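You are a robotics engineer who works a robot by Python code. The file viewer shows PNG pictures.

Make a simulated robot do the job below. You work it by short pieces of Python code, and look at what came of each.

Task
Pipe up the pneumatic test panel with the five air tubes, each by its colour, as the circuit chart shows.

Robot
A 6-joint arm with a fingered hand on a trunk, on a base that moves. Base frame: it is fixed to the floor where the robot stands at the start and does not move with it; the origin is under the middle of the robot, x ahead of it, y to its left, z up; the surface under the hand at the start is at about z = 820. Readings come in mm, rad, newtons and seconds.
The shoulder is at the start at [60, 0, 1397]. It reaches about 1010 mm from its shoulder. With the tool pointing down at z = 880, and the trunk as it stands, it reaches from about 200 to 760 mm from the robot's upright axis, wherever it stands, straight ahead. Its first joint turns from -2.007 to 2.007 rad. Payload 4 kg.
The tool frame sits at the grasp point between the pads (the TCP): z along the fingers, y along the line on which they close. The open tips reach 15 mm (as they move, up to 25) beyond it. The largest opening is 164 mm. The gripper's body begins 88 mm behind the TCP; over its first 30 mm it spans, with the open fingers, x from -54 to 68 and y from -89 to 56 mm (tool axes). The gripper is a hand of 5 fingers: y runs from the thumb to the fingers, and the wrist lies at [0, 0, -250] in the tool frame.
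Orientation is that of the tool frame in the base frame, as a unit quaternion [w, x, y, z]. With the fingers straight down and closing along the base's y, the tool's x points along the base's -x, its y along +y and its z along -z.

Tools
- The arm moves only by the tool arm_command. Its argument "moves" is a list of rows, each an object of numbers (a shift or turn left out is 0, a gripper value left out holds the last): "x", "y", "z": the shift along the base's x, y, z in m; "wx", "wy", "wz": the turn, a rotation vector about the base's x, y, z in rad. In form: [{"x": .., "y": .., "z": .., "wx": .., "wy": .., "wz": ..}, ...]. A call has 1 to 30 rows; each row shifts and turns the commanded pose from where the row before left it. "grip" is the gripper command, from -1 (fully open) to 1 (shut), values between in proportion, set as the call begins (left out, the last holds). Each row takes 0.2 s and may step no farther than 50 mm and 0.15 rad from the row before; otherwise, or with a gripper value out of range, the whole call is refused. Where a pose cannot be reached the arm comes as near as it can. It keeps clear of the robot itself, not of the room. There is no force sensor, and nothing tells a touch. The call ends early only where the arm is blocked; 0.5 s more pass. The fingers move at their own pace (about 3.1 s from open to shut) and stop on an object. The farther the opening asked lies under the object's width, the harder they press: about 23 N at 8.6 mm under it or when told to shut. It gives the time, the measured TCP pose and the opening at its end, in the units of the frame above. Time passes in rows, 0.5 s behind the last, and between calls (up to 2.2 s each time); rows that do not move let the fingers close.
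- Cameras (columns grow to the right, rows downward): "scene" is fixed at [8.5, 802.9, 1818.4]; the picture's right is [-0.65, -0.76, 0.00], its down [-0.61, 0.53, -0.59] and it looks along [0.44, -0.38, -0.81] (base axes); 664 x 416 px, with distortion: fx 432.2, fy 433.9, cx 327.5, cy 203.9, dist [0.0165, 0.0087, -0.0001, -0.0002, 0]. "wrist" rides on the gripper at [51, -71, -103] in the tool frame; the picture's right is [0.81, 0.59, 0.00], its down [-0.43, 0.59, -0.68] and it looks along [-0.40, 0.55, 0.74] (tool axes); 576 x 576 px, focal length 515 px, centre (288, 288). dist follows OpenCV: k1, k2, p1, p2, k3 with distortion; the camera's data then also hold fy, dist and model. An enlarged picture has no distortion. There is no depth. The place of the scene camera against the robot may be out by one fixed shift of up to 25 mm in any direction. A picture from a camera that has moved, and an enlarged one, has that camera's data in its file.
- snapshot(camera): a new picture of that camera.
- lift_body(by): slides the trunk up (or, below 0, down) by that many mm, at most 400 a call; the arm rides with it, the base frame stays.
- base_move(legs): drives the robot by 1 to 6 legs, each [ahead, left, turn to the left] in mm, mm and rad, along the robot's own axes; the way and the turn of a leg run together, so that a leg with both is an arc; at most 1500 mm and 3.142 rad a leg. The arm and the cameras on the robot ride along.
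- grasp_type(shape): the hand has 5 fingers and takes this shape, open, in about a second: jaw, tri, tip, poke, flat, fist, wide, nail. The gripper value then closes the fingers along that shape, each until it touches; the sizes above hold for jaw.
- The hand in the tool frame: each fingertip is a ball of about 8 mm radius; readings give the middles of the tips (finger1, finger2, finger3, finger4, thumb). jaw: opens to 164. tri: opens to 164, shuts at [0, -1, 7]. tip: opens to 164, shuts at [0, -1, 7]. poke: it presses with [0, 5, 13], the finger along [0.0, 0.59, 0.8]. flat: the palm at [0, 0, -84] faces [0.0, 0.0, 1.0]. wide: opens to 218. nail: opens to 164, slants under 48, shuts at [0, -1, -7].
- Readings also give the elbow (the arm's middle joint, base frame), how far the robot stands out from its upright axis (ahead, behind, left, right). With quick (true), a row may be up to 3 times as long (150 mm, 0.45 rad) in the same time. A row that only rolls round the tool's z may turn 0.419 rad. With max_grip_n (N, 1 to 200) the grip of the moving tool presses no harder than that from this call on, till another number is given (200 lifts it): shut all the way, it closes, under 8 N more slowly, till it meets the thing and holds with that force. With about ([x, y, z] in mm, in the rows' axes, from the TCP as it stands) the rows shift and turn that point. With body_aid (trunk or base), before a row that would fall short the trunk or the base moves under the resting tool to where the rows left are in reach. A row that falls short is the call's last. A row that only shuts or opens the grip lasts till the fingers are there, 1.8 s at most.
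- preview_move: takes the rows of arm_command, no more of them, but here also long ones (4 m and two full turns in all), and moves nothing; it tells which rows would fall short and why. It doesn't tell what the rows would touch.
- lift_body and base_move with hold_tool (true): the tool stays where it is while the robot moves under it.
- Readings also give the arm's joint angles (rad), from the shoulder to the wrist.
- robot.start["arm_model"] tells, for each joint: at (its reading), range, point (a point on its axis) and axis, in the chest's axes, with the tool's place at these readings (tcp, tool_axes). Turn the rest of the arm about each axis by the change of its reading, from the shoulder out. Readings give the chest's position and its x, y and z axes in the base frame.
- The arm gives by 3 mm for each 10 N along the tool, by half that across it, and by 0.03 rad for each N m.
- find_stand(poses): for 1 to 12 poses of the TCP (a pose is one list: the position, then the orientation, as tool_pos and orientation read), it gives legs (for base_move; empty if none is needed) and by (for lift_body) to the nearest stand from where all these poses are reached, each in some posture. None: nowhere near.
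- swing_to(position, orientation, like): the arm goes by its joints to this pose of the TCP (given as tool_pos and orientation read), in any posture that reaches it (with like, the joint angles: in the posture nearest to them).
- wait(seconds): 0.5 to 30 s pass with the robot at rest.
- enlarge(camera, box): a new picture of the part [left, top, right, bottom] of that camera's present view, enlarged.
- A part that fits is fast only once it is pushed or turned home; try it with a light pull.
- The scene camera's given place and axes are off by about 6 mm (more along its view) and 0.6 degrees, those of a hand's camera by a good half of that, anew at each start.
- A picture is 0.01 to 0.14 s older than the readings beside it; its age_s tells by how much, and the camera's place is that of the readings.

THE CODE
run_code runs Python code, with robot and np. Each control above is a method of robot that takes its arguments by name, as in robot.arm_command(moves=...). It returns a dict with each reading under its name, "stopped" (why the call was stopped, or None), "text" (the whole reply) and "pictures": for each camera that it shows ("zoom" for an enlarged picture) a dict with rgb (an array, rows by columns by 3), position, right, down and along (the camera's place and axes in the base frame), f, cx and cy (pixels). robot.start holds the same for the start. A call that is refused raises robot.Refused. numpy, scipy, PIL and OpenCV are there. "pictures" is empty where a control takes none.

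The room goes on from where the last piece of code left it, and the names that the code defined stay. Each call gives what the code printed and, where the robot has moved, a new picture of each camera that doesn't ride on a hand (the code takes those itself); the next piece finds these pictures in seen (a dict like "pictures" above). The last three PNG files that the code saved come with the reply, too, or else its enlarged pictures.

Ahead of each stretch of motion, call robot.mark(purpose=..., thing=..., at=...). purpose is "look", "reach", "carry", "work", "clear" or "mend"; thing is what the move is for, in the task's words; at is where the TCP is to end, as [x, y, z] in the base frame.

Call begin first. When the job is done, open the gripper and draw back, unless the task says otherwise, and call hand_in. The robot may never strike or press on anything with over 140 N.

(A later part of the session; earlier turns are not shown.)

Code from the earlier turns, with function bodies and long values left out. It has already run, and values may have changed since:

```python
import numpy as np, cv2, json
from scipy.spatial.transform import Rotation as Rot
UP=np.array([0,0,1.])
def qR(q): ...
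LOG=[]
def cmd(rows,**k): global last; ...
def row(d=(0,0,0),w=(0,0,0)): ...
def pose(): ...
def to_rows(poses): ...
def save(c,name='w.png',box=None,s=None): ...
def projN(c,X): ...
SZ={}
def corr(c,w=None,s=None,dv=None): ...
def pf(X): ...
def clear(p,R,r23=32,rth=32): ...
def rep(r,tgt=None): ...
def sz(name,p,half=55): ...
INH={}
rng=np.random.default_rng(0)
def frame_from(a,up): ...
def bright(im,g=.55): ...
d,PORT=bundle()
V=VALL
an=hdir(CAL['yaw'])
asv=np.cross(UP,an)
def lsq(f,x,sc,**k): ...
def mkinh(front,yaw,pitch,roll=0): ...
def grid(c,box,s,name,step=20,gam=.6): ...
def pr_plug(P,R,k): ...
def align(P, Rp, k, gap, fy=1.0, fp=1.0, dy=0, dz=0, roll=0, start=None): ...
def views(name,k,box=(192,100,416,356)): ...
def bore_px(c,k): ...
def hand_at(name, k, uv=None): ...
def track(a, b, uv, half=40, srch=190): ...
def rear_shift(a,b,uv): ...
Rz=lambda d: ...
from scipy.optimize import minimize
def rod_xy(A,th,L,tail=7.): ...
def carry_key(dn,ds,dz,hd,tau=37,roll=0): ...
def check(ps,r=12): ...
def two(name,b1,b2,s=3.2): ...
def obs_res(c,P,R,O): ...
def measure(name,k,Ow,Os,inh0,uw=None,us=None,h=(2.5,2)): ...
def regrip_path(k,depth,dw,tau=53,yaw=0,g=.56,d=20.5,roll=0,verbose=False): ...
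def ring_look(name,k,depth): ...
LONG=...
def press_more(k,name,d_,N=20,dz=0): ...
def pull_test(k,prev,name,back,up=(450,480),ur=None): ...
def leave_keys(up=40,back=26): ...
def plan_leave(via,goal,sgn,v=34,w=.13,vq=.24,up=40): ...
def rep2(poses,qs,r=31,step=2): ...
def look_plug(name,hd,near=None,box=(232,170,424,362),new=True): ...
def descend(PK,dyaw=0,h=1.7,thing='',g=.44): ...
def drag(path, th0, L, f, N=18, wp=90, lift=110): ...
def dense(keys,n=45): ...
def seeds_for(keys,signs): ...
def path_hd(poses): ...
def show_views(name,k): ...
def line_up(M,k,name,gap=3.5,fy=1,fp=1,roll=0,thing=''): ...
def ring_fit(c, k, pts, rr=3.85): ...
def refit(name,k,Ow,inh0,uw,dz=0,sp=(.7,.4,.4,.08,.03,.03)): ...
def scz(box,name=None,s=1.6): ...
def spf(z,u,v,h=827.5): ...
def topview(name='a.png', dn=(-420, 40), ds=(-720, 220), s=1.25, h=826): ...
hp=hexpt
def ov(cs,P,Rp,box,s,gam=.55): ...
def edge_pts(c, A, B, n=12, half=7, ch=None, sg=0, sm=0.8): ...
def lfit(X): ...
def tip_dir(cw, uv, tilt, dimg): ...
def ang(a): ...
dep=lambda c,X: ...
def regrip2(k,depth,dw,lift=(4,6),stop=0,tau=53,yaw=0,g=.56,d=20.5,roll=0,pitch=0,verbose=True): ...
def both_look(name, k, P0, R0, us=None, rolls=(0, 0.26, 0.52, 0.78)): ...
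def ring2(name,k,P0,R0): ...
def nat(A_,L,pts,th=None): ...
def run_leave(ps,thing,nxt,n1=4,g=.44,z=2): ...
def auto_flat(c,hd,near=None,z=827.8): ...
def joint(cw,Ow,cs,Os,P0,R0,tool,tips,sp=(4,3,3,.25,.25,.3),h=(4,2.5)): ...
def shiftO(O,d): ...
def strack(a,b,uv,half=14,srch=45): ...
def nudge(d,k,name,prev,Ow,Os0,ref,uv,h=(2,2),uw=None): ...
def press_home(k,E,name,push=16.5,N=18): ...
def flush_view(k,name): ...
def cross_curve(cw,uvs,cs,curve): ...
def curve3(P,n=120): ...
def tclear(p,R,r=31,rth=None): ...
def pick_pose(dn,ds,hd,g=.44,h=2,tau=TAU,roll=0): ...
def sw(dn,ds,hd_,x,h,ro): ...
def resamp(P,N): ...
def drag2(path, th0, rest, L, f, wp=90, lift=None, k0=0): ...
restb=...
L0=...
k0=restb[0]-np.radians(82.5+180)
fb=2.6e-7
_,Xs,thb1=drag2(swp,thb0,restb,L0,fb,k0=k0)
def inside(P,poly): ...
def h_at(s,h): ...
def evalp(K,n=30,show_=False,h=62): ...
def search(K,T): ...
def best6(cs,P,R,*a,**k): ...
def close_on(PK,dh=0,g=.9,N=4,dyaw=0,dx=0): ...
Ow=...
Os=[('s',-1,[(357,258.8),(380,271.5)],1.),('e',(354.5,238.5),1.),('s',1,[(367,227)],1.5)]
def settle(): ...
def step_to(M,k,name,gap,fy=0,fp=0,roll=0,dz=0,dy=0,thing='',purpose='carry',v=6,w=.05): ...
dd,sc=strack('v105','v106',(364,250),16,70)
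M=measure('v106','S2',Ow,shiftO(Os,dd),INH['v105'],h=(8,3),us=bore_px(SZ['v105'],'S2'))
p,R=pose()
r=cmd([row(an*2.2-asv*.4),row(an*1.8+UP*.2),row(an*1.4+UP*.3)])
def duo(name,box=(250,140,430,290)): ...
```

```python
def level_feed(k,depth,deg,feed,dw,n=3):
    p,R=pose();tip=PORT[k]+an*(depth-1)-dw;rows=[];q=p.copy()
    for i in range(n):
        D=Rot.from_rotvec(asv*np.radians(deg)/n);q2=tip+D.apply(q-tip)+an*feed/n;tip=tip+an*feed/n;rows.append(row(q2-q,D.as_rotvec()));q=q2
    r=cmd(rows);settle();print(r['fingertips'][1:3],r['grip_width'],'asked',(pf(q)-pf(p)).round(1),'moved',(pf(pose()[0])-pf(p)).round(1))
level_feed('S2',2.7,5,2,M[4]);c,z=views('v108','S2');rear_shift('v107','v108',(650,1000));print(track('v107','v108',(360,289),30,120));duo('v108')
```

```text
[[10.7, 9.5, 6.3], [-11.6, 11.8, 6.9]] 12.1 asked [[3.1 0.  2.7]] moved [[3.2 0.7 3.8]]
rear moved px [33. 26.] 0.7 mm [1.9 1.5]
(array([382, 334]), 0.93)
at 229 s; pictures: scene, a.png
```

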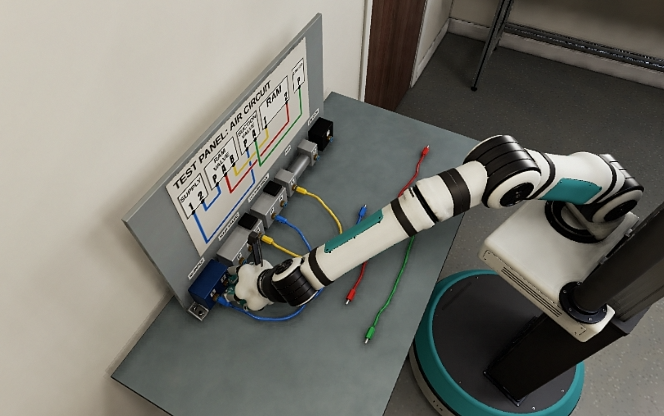

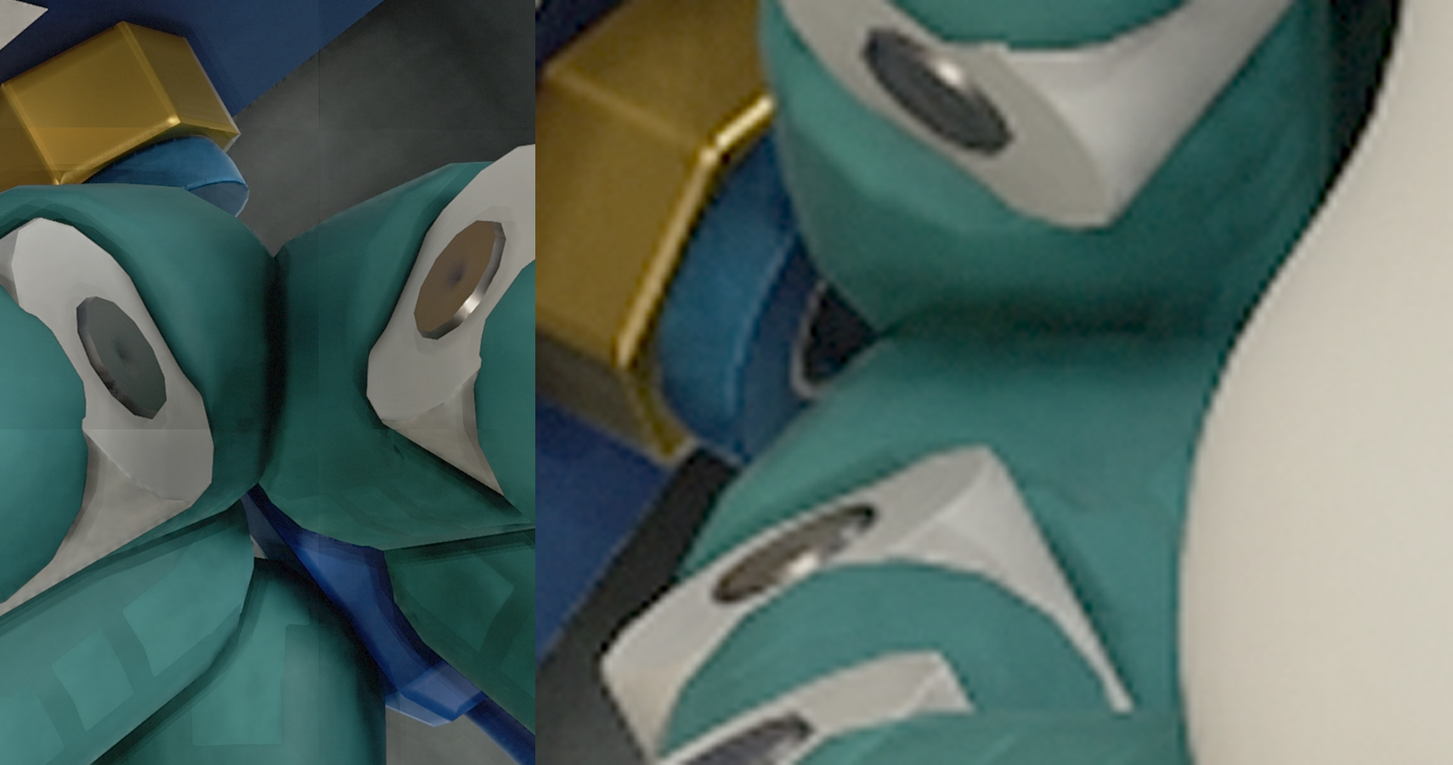

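```python
two('v108',(220,230,500,480),(460,770,780,1090),2.3);grid(SZ['v108'],(280,170,350,240),11,'b.png',5,.4);grid(SZ['v107'],(280,170,350,240),11,'c.png',5,.4)
```

```text
at 229 s; pictures: a.png, b.png, c.png
```

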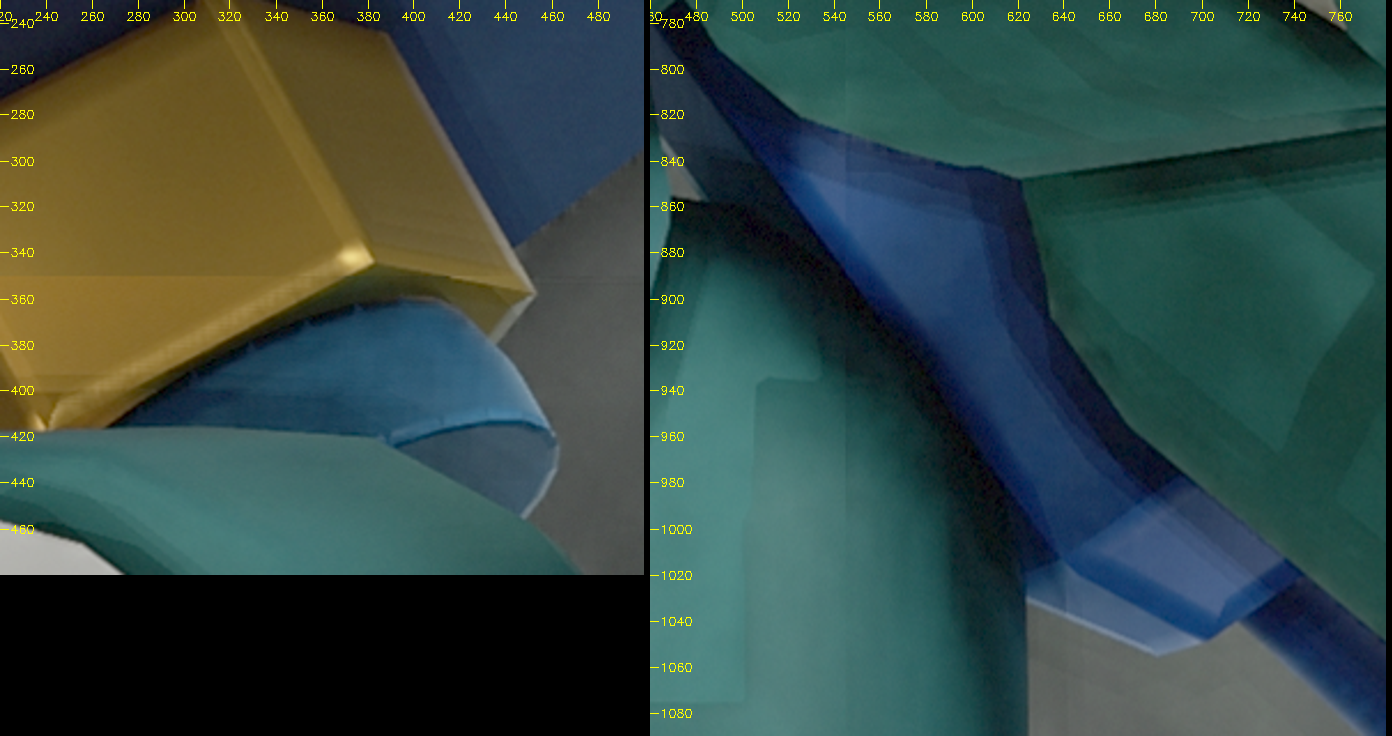

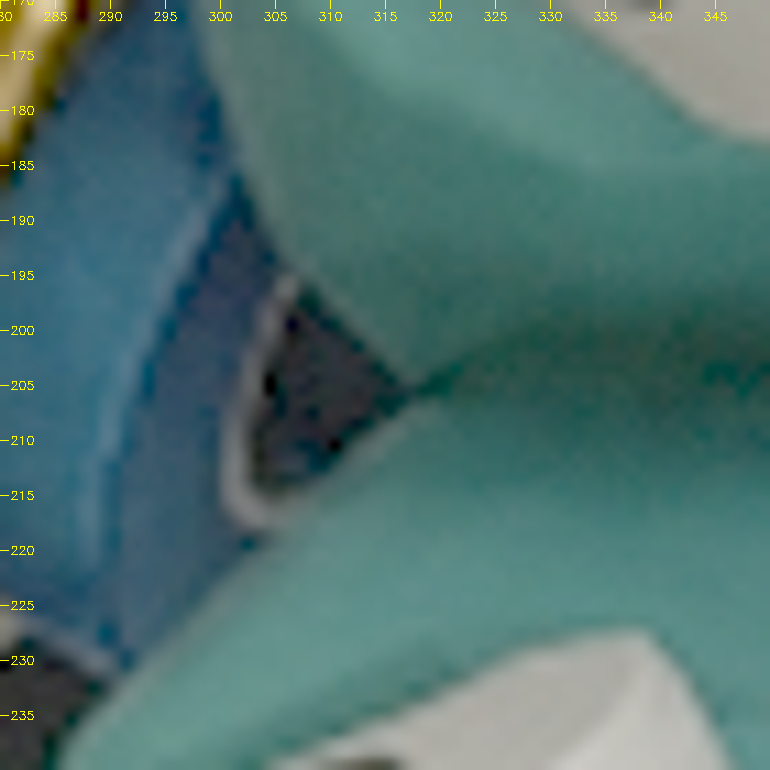

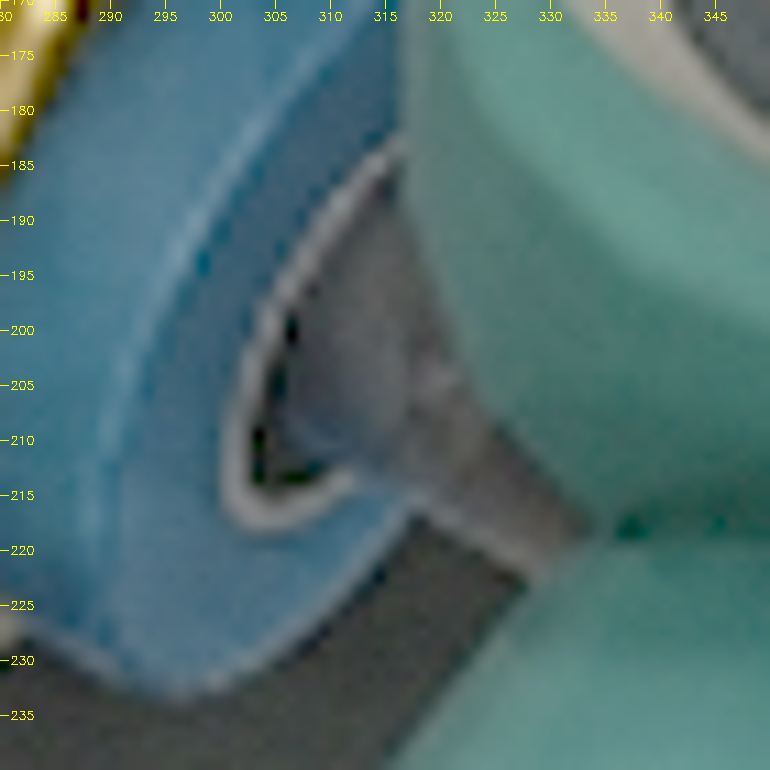

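```python
level_feed('S2',3.5,6,0,M[4]);c,z=views('v109','S2');rear_shift('v107','v109',(650,1000));print(track('v108','v109',(382,334),30,120));duo('v109')
```

```text
[[10.7, 9.5, 6.3], [-11.6, 11.8, 6.9]] 12.1 asked [[ 1.8 -0.   2.9]] moved [[ 3.8 -0.7  0.7]]
rear moved px [53. 36.] 0.6 mm [3.1 2.1]
(array([400, 352]), 0.93)
at 230 s; pictures: scene, a.png
```

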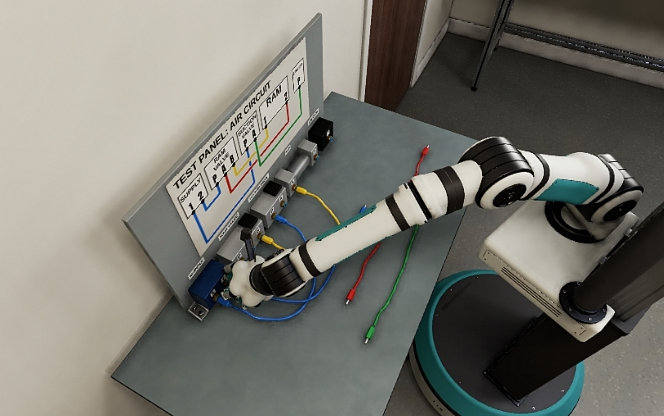

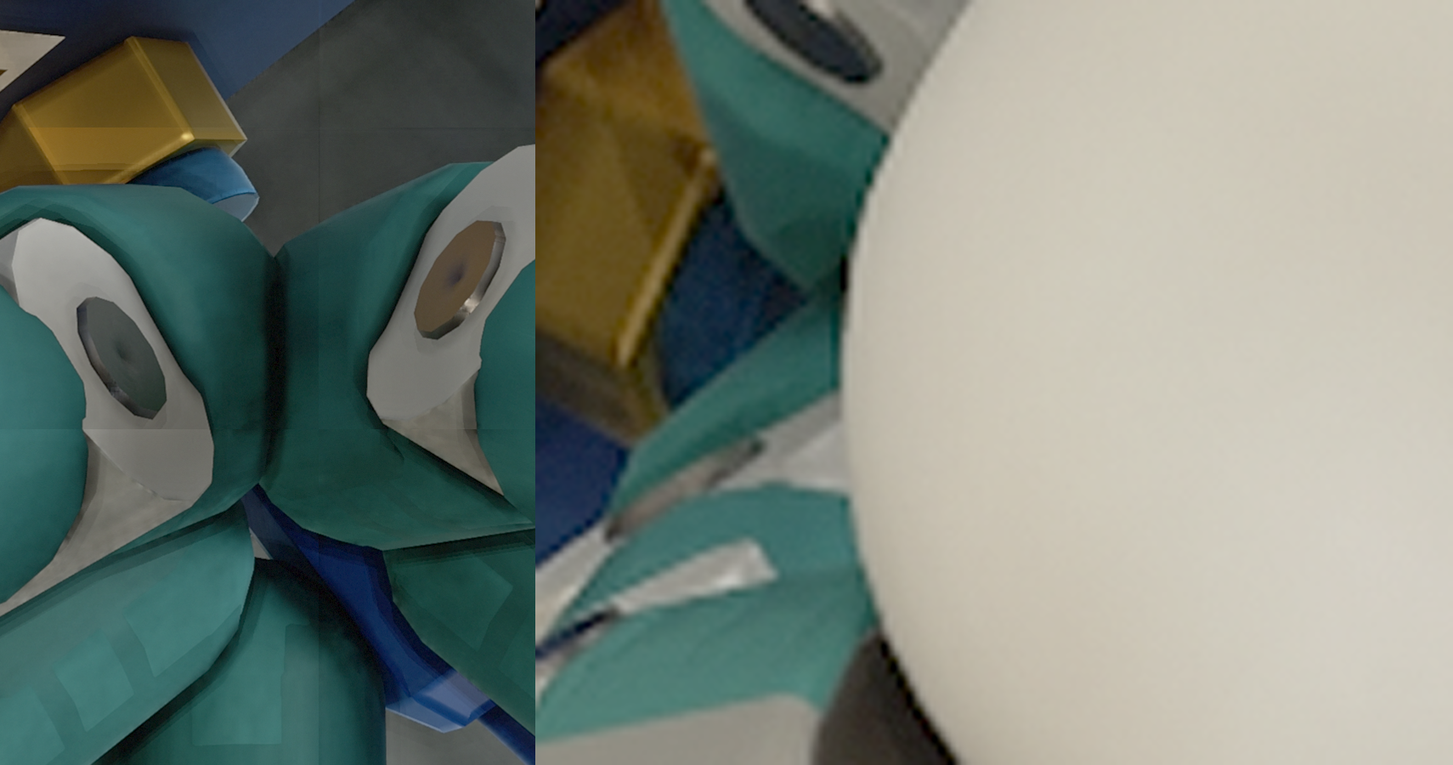

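```python
two('v109',(330,340,500,480),(460,770,800,1100),2.5)
```

```text
at 230 s; pictures: a.png
```

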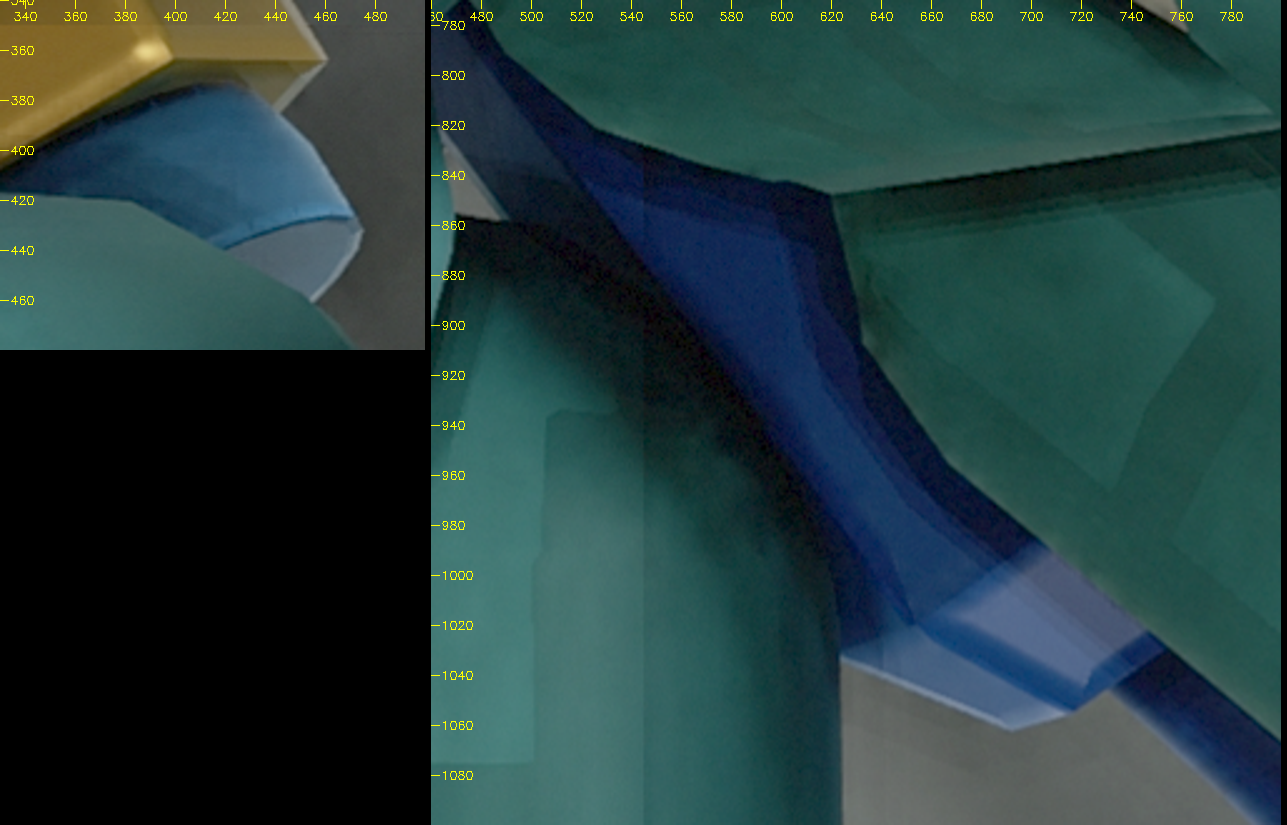

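```python
def collar_bore(name,k,pts,rr=7.42,x=.3):
    cc=corr(V[name]);th=np.linspace(0,2*np.pi,600);base_=projN(cc,PORT[k]+an*x+rr*(np.outer(np.cos(th),asv)+np.outer(np.sin(th),UP)));c0=projN(cc,PORT[k][None])[0];pts=np.array(pts,float)
    f=lambda d:np.array([np.linalg.norm(base_+d-u,axis=1).min() for u in pts]);o=min((lsq(f,np.array(s_,float),[2,2]) for s_ in rng.normal(size=(12,2))*15),key=lambda o:o.cost);print('ring res',o.fun.round(1));return c0+o.x
def tied(name,k,Ow,uw,inh0,h=(8.5,1.5),dlos=-1.):
    p,R,dw,cw=hand_at(name,k,uw);los=PORT[k]-cw['position'];los/=np.linalg.norm(los);cw['position']=cw['position']+los*dlos;p=p+los*dlos;P0,R0=p+R@inh0[0],R@inh0[1];piv=np.array([-19,0,0.]);tips=V[name]['tips'];mid=p+R@(tips[1]+tips[2])/2
    mk=lambda x:(lambda Rr:(P0+R0@(x[:3]+piv)-Rr@piv,Rr))(R0@Rot.from_rotvec(x[3:6]).as_matrix())
    def f(x):
        P,Rr=mk(x);m=frame_from(Rr[:,0],UP).T@(mid-P);t=pf(P+Rr[:,0]*12)[0]-pf(PORT[k])[0];return np.r_[obs_res(cw,P,Rr,Ow),x/np.array([5,3,3,.3,.3,.3]),m[1]/1.,(m[2]-h[0])/h[1],t[1:]/.7]
    o=lsq(f,np.zeros(6),[.3,.3,.3,.02,.02,.02]);P,Rr=mk(o.x);print(o.fun.round(1));pr_plug(P,Rr,k);INH[name]=(R.T@(P-p),R.T@Rr);F=frame_from(Rr[:,0],UP);print([(F.T@(p+R@tips[i]-P)).round(1).tolist() for i in(1,2,4)]);return P,Rr,p,R,dw+los*dlos
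uw=collar_bore('v109','S2',[(420,439),(440,430),(466,427),(474,433),(468,447),(456,460)])
Ow2=[('p',hp(-28,60,5),(717,1054),2),('p',hp(-28,0,5),(692,1062),2),('p',hp(-24,60,7.5),(653,1019),2.5),('l',(hp(-28,60,5),hp(-28,120,5)),[(752,1029)],2.),('l',(hp(-24,60,7.5),hp(-24,120,7.5)),[(703,985)],2.5),('l',(hp(-24,60,7.5),hp(0,60,7.5)),[(484,800),(560,894)],2.),('l',(hp(-24,0,7.5),hp(0,0,7.5)),[(466,826),(488,856)],2.)]
M=tied('v109','S2',Ow2,uw,INH['v106'])
```

```text
ring res [1.2 1.9 1.2 0.7 1.2 1.4]
bore px [368.7 502. ] offset [-1.6  1.1  0.1]
[ 0.   0.2  0.3 -0.8 -0.1  0.4 -0.4  0.3 -1.1  0.9  0.5  0.2 -0.4 -0.3  0.2  0.2 -0.1  0.1  0.6 -0.4  0.1 -0.5]
tip rel port (in,left,up) [ 3.8  0.1 -0.2] yaw(left+),pitch(down+),roll [ 3.7 -5.3  8.4]
[[-18.6, -10.6, 8.4], [-17.4, 11.7, 7.2], [0.4, -2.3, 21.0]]
at 230 s; pictures: none, as the robot has not moved
```

```python
ps,goal,ok=regrip2('S2',4,M[4],lift=(5,9),stop=10,pitch=-9,g=.6);print([tclear(P_[0]+M[4],P_[1],min(24.4,12+5*i))[0] for i,P_ in enumerate(ps)],clear(goal[0]+M[4]-UP*8,goal[1],24.4,24.4),tclear(goal[0]+M[4]-UP*8,goal[1],24.4))
```

```text
[ 2.49 -0.78  1.24] 0.0 (np.float64(7.1), 'th', 'S2') [-17.  -9.   9.]
[ 2.47 -0.77  1.27] 0.0 (np.float64(11.8), 'th', 'S2') [-21. -12.  12.]
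[ 2.39 -0.74  1.33] 0.0 (np.float64(10.1), 'th', 'box0') [-26. -14.  14.]
[ 2.33 -0.73  1.39] 0.0 (np.float64(11.1), 'th', 'box0') [-29. -16.  13.]
[ 2.21 -0.7   1.49] 0.0 (np.float64(14.6), 'f4', 'S1') [-32. -16.  12.]
[ 2.04 -0.68  1.65] 0.0 (np.float64(8.6), 'f4', 'S1') [-33. -14.   5.]
[ 1.91 -0.67  1.76] 0.0 (np.float64(5.0), 'f4', 'S1') [-33. -14.  -1.]
[ 1.85 -0.68  1.82] 0.0 (np.float64(3.3), 'f4', 'S1') [-33. -14.  -4.]
8 rows (np.float64(3.3), 'f4', 'S1') [ 1.85 -0.68  1.82] every row is in reach

[np.float64(16.0), np.float64(16.0), np.float64(15.2), np.float64(13.3), np.float64(11.5), np.float64(3.9), np.float64(-1.1), np.float64(-3.6)] (np.float64(-1.9), 'f4', 'S1') (np.float64(-8.7), 'f3', 'b1', [-89.0, -7.0, -15.0], [1.0, -2.0, 3.0])
at 230 s; pictures: scene
```

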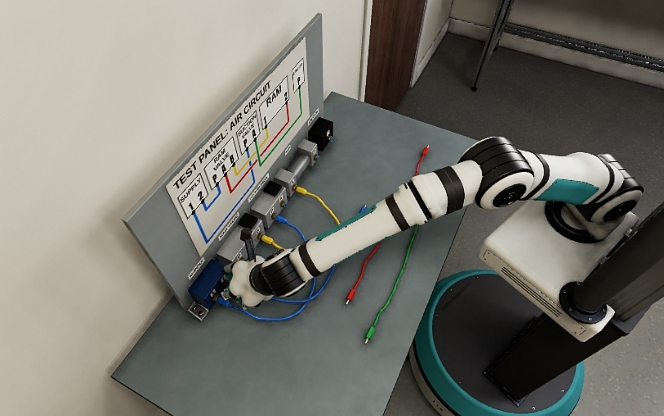

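```python
for ya,ro,ta in((5,5,51),(4,8,52),(7,4,50)):
    ps,goal,ok=regrip2('S2',4,M[4],lift=(5,9),stop=10,pitch=-9,g=.6,yaw=ya,roll=ro,tau=ta,verbose=False);print(clear(goal[0]+M[4]-UP*8,goal[1],24.4,24.4),tclear(goal[0]+M[4]-UP*8,goal[1],24.4))
z=scz((250,270,340,330),'a.png',1.6)
```

```text
8 rows (np.float64(4.8), 'f4', 'S1') [ 1.8  -0.51  1.87] every row is in reach

(np.float64(0.4), 'f4', 'S1') (np.float64(-2.2), 'f3', 'b1', [-86.0, -6.0, -13.0], [-0.0, -9.0, 5.0])
8 rows (np.float64(6.0), 'f4', 'S1') [ 1.71 -0.49  2.01] every row is in reach

(np.float64(1.5), 'f4', 'S1') (np.float64(-3.0), 'f3', 'b1', [-86.0, -6.0, -13.0], [0.0, -7.0, 5.0])
8 rows (np.float64(4.3), 'f4', 'S1') [ 1.84 -0.48  1.79] every row is in reach

(np.float64(0.1), 'f4', 'S1') (np.float64(-0.1), 'f3', 'b1', [-86.0, -6.0, -13.0], [-1.0, -11.0, 5.0])
at 230 s; pictures: scene, a.png
```

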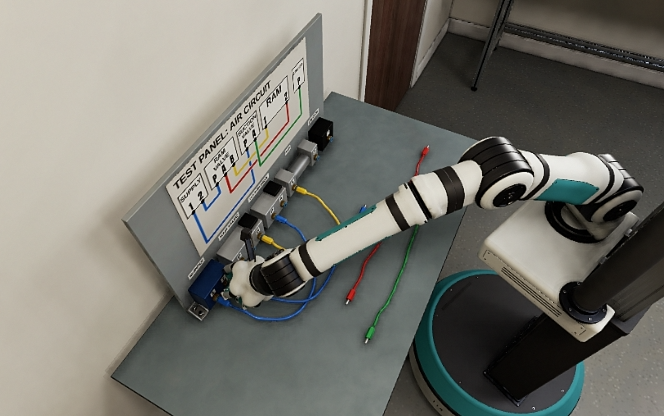

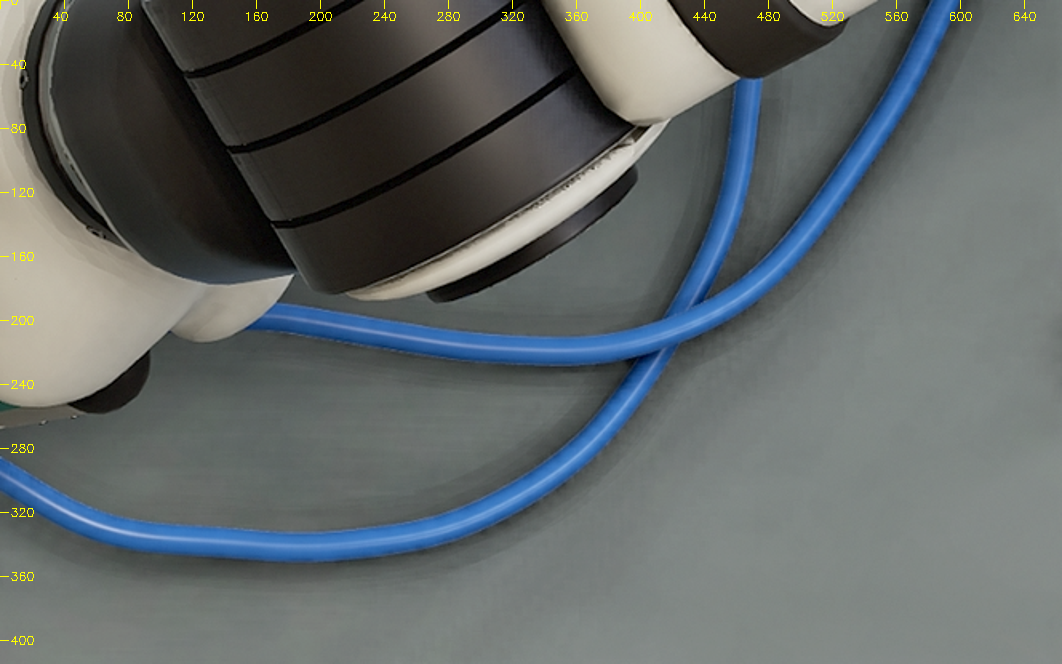

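```python
ps,goal,ok=regrip2('S2',4,M[4],lift=(5,9),stop=10,pitch=-9,g=.6,yaw=5,roll=5,tau=51,verbose=False)
if ok:
    robot.mark(purpose='reach',thing='grip the blue plug in '+LONG['S2']+' for pressing',at=(goal[0]-UP*10).tolist())
    r=cmd(to_rows(ps),grip=.6);rep(r);print(r['fingertips']);settle();E=ring_look('v110','S2',4);z=sz('v110',PORT['S2']-an*15,26);save(bright(z['rgb'],.6),'b.png',s=1.5)
```

```text
8 rows (np.float64(4.8), 'f4', 'S1') [ 1.8  -0.51  1.87] every row is in reach

t 232.0 stop None tcp [688.54 447.46 887.  ] cam-tcp [689.2  446.53 886.48] w 32.8 q [-1.196, 0.862, 0.0, 1.379, 1.791, -0.511, 1.888]
 tips [15.4, 20.0, 7.5] [-13.9, 20.3, 5.7] [0.1, -24.5, 7.1]
[[22.8, -7.0, 7.7], [15.4, 20.0, 7.5], [-13.9, 20.3, 5.7], [-23.4, -6.8, 7.3], [0.1, -24.5, 7.1]]
score 13 centre off [ 4.2  3.9 -0.2] tip rel port (in,left,up) [ 0.5 -2.   5.6] yaw(left+),pitch(down+),roll [ 3.4  1.1 19.7]
at 232 s; pictures: scene, a.png, b.png
```

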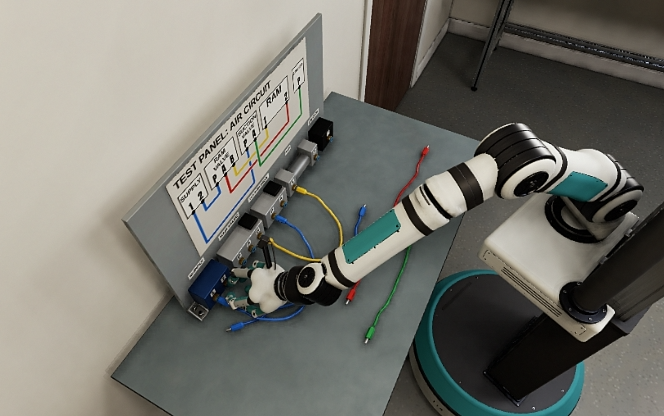

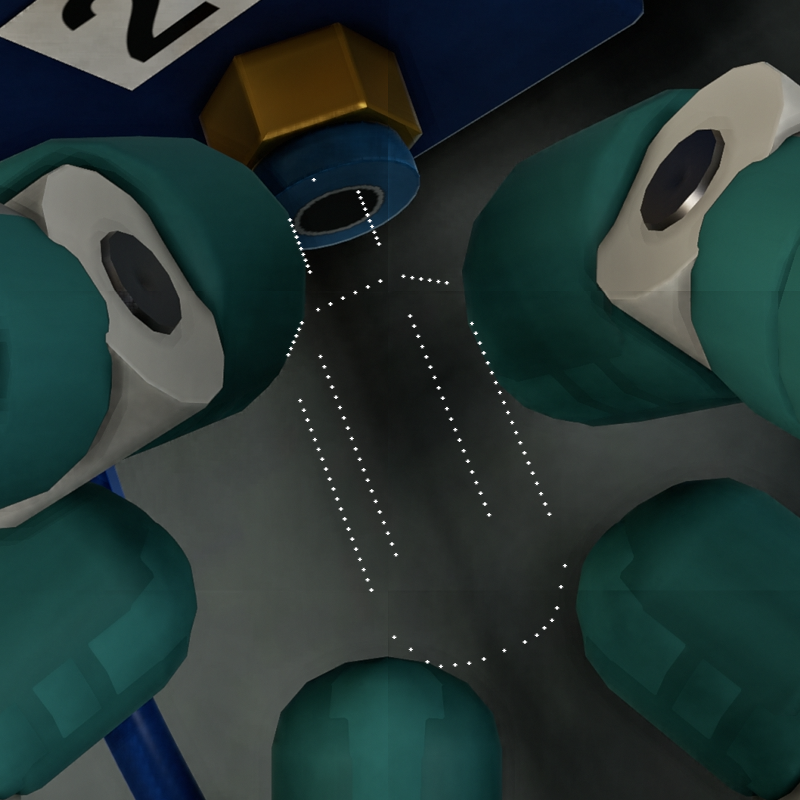

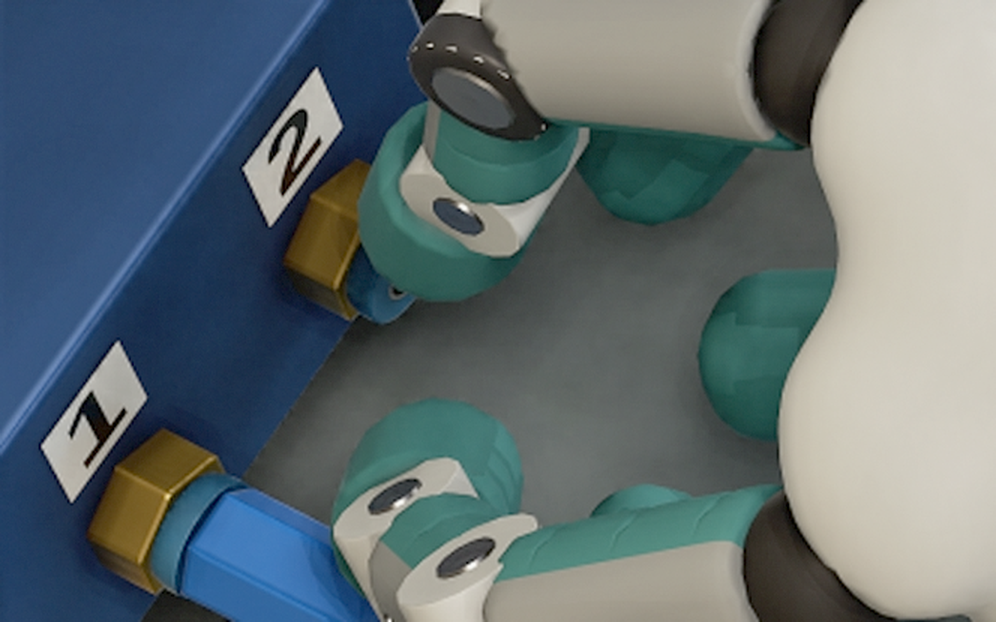

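```python
c=topview('b.png');z=scz((200,285,320,360),'a.png',1.7)
def drag3(path,th0,rest,L,f,wp=90,k0=0,far=None,eps=.02):
    # as drag2, but gives the tube's force on the plug (1e-4 EI); far=(point,angle): the far end is clamped in a port
    N=len(th0);l=L/N;th=np.array(th0,float);s_=(np.arange(N)+1)*l;Ms=[];Fs=[];Hs=[];Xs=[];Xo=None;dr=np.r_[k0,np.diff(rest)]
    for dn,ds,hd_,lf in path:
        wt=l*np.clip((s_-lf)/40+.5,0,1);wt[np.argmax(s_>lf)]+=lf*.5
        if far is None: wt[-1]+=wp
        else: wt*=np.clip((L-140-s_)/40+.5,0,1)
        free=np.isnan(hd_);a0=th[0]-k0 if free else np.radians(hd_)+np.pi
        A=np.array([dn,ds])+(0 if free else 7)*np.array([np.cos(a0),np.sin(a0)]);ln=np.full(N,l)
        if free: ln[0]+=41 if free_tip[0] else 7
        pos=lambda x:A+np.c_[np.cumsum(ln*np.cos(x)),np.cumsum(ln*np.sin(x))]
        if Xo is None: Xo=pos(th)
        w_=np.r_[0 if free else 2,np.ones(N-1)]/l;keep={}
        def E(x):
            d=np.diff(np.r_[a0,x])-dr;wd=w_*d;g=wd.copy();g[:-1]-=wd[1:];X=pos(x);D=X-Xo;nr=np.sqrt((D*D).sum(1)+eps);G=f*wt[:,None]*D/nr[:,None];e=.5*wd@d+f*wt@nr
            if far is not None: dd=X[-1]-far[0];G[-1]+=2e-4*dd;da=x[-1]-far[1];e+=1e-4*dd@dd+da*da/l;g[-1]+=2*da/l
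            F=np.cumsum(G[::-1],0)[::-1];keep['F']=F[0];return 1e3*e,1e3*(g+ln*(-F[:,0]*np.sin(x)+F[:,1]*np.cos(x)))
        th=minimize(E,th,jac=True,method='BFGS').x;E(th);Xo=pos(th);Ms.append(0 if free else 2e3*(th[0]-a0-k0)/l);Hs.append(np.degrees(th[0]-k0)-180);Fs.append(-keep['F']*1e4);Xs.append(np.vstack([A,Xo]))
    return np.array(Ms),np.array(Fs),np.array(Hs),np.array(Xs),th
free_tip=[True]
def endstate(K,th0,rest,L,k0,kds,lf0=20,n=32,far=None,f=None,quiet=False):
    D=dense(K,n);lf=np.interp(np.arange(n),[0,n*.2,n*.4,n],[lf0,30,130,130]);P=np.c_[D,lf];P=np.vstack([P,[[x,kds,D[-1,2],130] for x in(-40,-35,-31)],[[3,kds,np.nan,130]]*2])
    Ms,Fs,Hs,Xs,th=drag3(P,th0,rest,L,f or fb,k0=k0,far=far)
    if not quiet: print('M',Ms[:-2:3].round(1),'held M %.1f F'%Ms[-3],Fs[-3].round(2),'-> free heading %.0f F(n,s)'%Hs[-1],Fs[-2].round(2))
    return Ms,Fs,Hs,Xs,th
thy,Ly2=resamp([(-120,-84),(-128,-100),(-135,-140),(-143,-180),(-149,-220),(-160,-310),(-167,-400),(-172,-440),(-170,-478)],20)
print('VB 2nd try');endstate([(-118,-78,75),(-78,-84,58),(-50,-118,33),(-44,-185,0)],thy,thy,Ly2,thy[0]-np.radians(255),-185)
print('S2 try');endstate([(-165,74,98),(-171,72,79),(-148,50,55),(-100,6,31),(-60,14,30),(-47,-24,8),(-44,-40,3)],thb1,restb,L0,k0,-40);0
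```

```text
VB 2nd try
M [ 0.  -0.2  0.4  1.6  0.7  1.2  2.   2.5  2.9  3.   3.   5.8] held M 6.2 F [-0.26 -0.17] -> free heading 8 F(n,s) [0.54 0.54]
S2 try
M [0.6 3.9 4.6 4.1 3.9 3.1 3.8 5.5 5.5 4.3 3.7 5.1] held M 5.4 F [-0.25 -0.11] -> free heading 9 F(n,s) [0.75 0.64]
at 232 s; pictures: b.png, a.png
```

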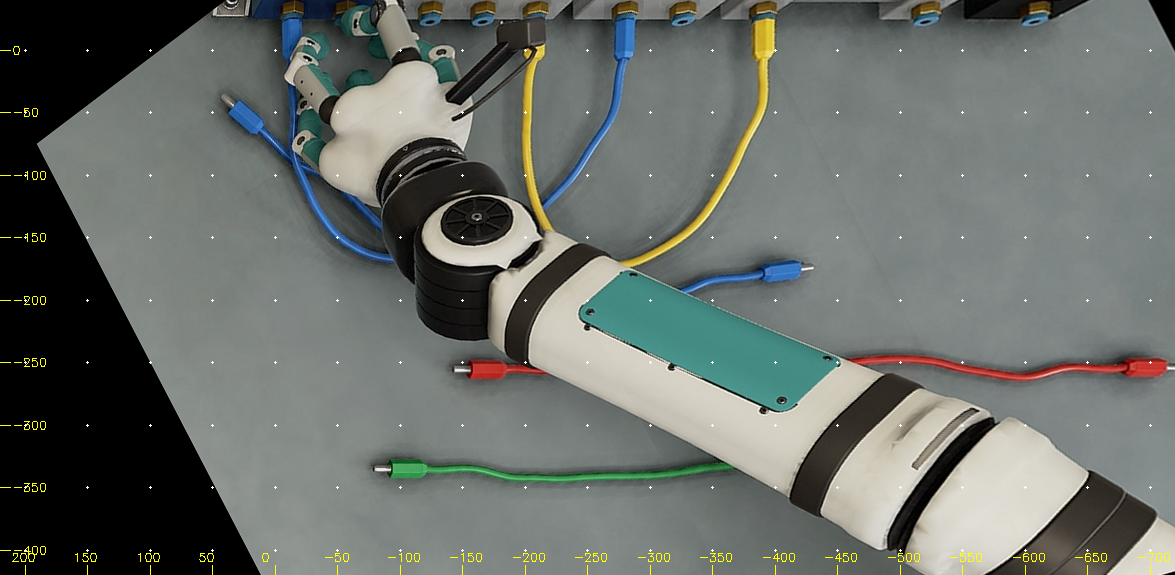

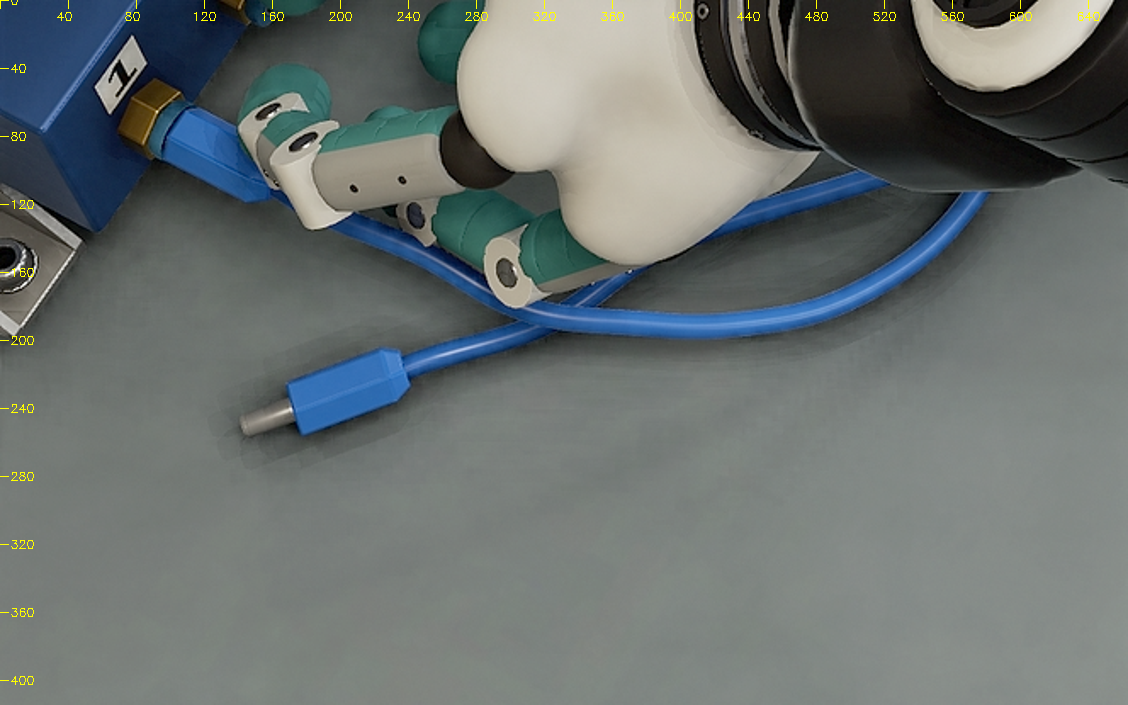

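```python
for i,(rows,k,r) in enumerate(LOG):
    T=np.array(r['fingertips'])@qR(r['orientation']).T+r['tool_pos']
    if T[1:3,2].min()<833: print(i,r['shape'],k,'tips z',(T[1:3,2]-820.8).round(1),r['fingertips'][1],r['fingertips'][2],r['grip_width'],'tau %.0f'%np.degrees(np.arccos(-qR(r['orientation'])[2,2])))
print(robot.start['text'][:1500])
```

```text
3 tri {} tips z [8.1 8.2] [19.0, 24.3, 6.0] [-18.8, 24.9, 5.4] 48.0 tau 47
4 tri {'grip': 0.7} tips z [10.2  9.2] [11.1, 17.8, 7.1] [-13.6, 18.4, 8.0] 23.9 tau 47
6 tri {'grip': 0.45} tips z [7.7 7.9] [18.7, 24.0, 6.0] [-17.8, 24.1, 5.8] 45.9 tau 47
9 tri {'grip': 0.45} tips z [8.4 7.8] [17.6, 23.9, 5.3] [-17.4, 23.7, 6.3] 46.1 tau 47
11 tri {'grip': 0.45} tips z [7.8 9.8] [15.2, 26.7, 4.5] [-14.6, 24.8, 3.3] 49.7 tau 47
15 tri {} tips z [12.1 10.8] [12.1, 6.0, 1.7] [-9.8, 7.8, 2.0] 18.9 tau 40
16 tri {} tips z [9.9 9. ] [12.5, 11.4, 7.4] [-11.2, 12.0, 7.9] 14.9 tau 35
17 tri {'grip': 0.42} tips z [8.6 8.5] [13.4, 35.1, 3.8] [-16.5, 33.8, 4.6] 55.5 tau 35
20 jaw {} tips z [7.3 8.4] [17.2, 24.2, 6.5] [-16.6, 22.7, 6.5] 42.8 tau 37
24 jaw {'grip': 0.52, 'max_grip_n': 4} tips z [11.  10.5] [11.9, 23.0, 3.0] [-11.9, 24.0, 3.0] 42.4 tau 37
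25 jaw {} tips z [11.8 11.5] [13.1, 26.6, 6.6] [-12.4, 26.7, 7.1] 40.2 tau 37
26 jaw {'grip': 0.44} tips z [12.6 11.1] [19.0, 24.3, 7.0] [-18.0, 26.3, 7.7] 45.6 tau 37
27 jaw {} tips z [8.9 7.9] [18.1, 24.9, 5.9] [-18.1, 25.1, 7.3] 45.9 tau 37
28 jaw {'grip': 0.9, 'max_grip_n': 4} tips z [9.2 9.7] [12.5, 10.3, 6.7] [-12.0, 9.2, 7.1] 12.4 tau 37
48 jaw {} tips z [8.6 7.8] [18.0, 25.0, 6.1] [-18.4, 24.6, 7.3] 45.8 tau 37
49 jaw {} tips z [9.1 8.4] [18.0, 25.0, 6.1] [-18.4, 24.6, 7.3] 46.2 tau 37
50 jaw {} tips z [8.5 7.9] [18.0, 25.0, 6.1] [-18.3, 25.6, 6.4] 46.2 tau 37
51 jaw {'grip': 0.9, 'max_grip_n': 4} tips z [ 9.1 10.3] [12.2, 10.8, 7.2] [-12.7, 10.3, 6.0] 11.5 tau 37
60 jaw {} tips z [7.4 6.7] [17.6, 25.3, 5.9] [-18.2, 25.5, 6.6] 46.5 tau 37
61 jaw {'grip': 0.9, 'max_grip_n': 4} tips z [9.  9.1] [12.8, 10.1, 6.4] [-12.5, 8.7, 7.3] 11.9 tau 37
68 jaw {} tips z [8.6 8. ] [18.3, 24.9, 5.6] [-17.7, 25.1, 6.1] 45.9 tau 37
69 jaw {'grip': 0.9, 'max_grip_n': 4} tips z [8.1 7.8] [13.4, 11.1, 6.7] [-12.3, 10.7, 7.3] 11.5 tau 37
81 jaw {} tips z [ 9.9 10.1] [17.5, 25.1, 6.5] [-18.8, 24.9, 6.3] 46.2 tau 37
82 jaw {'grip': 0.9, 'max_grip_n': 4} tips z [7.6 8.2] [11.9, 9.6, 6.5] [-12.8, 9.9, 5.4] 15.9 tau 37
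91 jaw {} tips z [8.8 9. ] [19.1, 24.1, 7.2] [-19.1, 25.4, 6.2] 45.8 tau 37
92 jaw {'grip': 0.9, 'max_grip_n': 4} tips z [8.4 8.8] [13.3, 10.0, 5.8] [-11.3, 9.6, 5.7] 15.2 tau 37
95 jaw {} tips z [10.9 11. ] [18.0, 25.4, 6.1] [-18.2, 25.0, 6.0] 45.4 tau 37
96 jaw {} tips z [7.1 7.5] [18.0, 25.4, 6.1] [-18.0, 24.5, 6.3] 45.4 tau 37
97 jaw {'grip': 0.9, 'max_grip_n': 4} tips z [8.  7.4] [13.3, 9.6, 6.9] [-11.9, 10.2, 7.3] 12.0 tau 37
t: 0.0
tool_pos: [359.6, 452.8, 1285.0]
orientation: [0.001, 0.0, 1.0, 0.0]
grip_width: 164.1
shape: jaw
fingertips: [[85.2, -28.0, 7.2], [53.0, 73.0, 7.1], [-52.6, 73.7, 6.8], [-84.9, -27.9, 6.4], [-0.1, -90.0, 6.8]]
joint angles: [-0.986, 0.394, 0.0, 1.707, 0.0, 1.04, -0.585]
elbow: [153.0, 142.9, 1706.4]
trunk travel left (down, up): [-925.0, 65.0]
robot x, y, heading: [2.0, 3.5, -0.002]
stands out: [456.0, 308.0, 538.0, 308.0]
chest position: [1.7, 3.4, 1397.0]
chest axes: [[1.0, 0.0, -0.0007], [0.0, 1.0, -0.0024], [0.0007, 0.0024, 1.0]]
at 232 s; pictures: none, as the robot has not moved
```

```python
for A2,B2 in(((-28,-40),-105),((-28,-105),-40)):
    th=np.linspace(np.pi,1.5*np.pi,25);print('first end at',A2[1])
    o,th=nat(A2,442,[(-180,A2[1]-340),(-100,A2[1]-300),(-60,A2[1]-220),(-50,A2[1]-150),(-48,A2[1]-100)]+([(-44,-105),(-25,-105)] if B2==-105 else [(-50,-150),(-55,-100),(-44,-40)]),th)
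print(spf(z,143,251),spf(z,173,241),spf(z,238,214),[spf(z,*u,823.8) for u in((300,197),(360,170),(440,132),(510,106))])
z2=scz((340,190,388,220),'a.png',1.5)
```

```text
first end at -40
(-180, -380) natural heading -73 min dn -211 mid [-204. -175.]
(-100, -340) natural heading -42 min dn -203 mid [-203. -166.]
(-60, -260) natural heading -10 min dn -212 mid [-212. -144.]
(-50, -190) natural heading 13 min dn -219 mid [-219. -126.]
(-48, -140) natural heading 30 min dn -220 mid [-220. -118.]
(-44, -105) natural heading 45 min dn -214 mid [-213. -123.]
(-25, -105) natural heading 49 min dn -200 mid [-195. -143.]
first end at -105
(-180, -445) natural heading -73 min dn -211 mid [-204. -240.]
(-100, -405) natural heading -42 min dn -203 mid [-203. -231.]
(-60, -325) natural heading -10 min dn -212 mid [-212. -209.]
(-50, -255) natural heading 13 min dn -219 mid [-219. -191.]
(-48, -205) natural heading 30 min dn -220 mid [-220. -183.]
(-50, -150) natural heading 53 min dn -215 mid [-212. -186.]
(-55, -100) natural heading 82 min dn -192 mid [-178. -212.]
(-44, -40) natural heading 110 min dn -134 mid [ -67. -226.]
[-37.1  43.1] [-45.8  33.8] [-63.4  11.6] [array([-81.3,  -7.6]), array([-97.6, -29.5]), array([-119.1,  -59.8]), array([-140.,  -84.])]
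at 232 s; pictures: a.png
```

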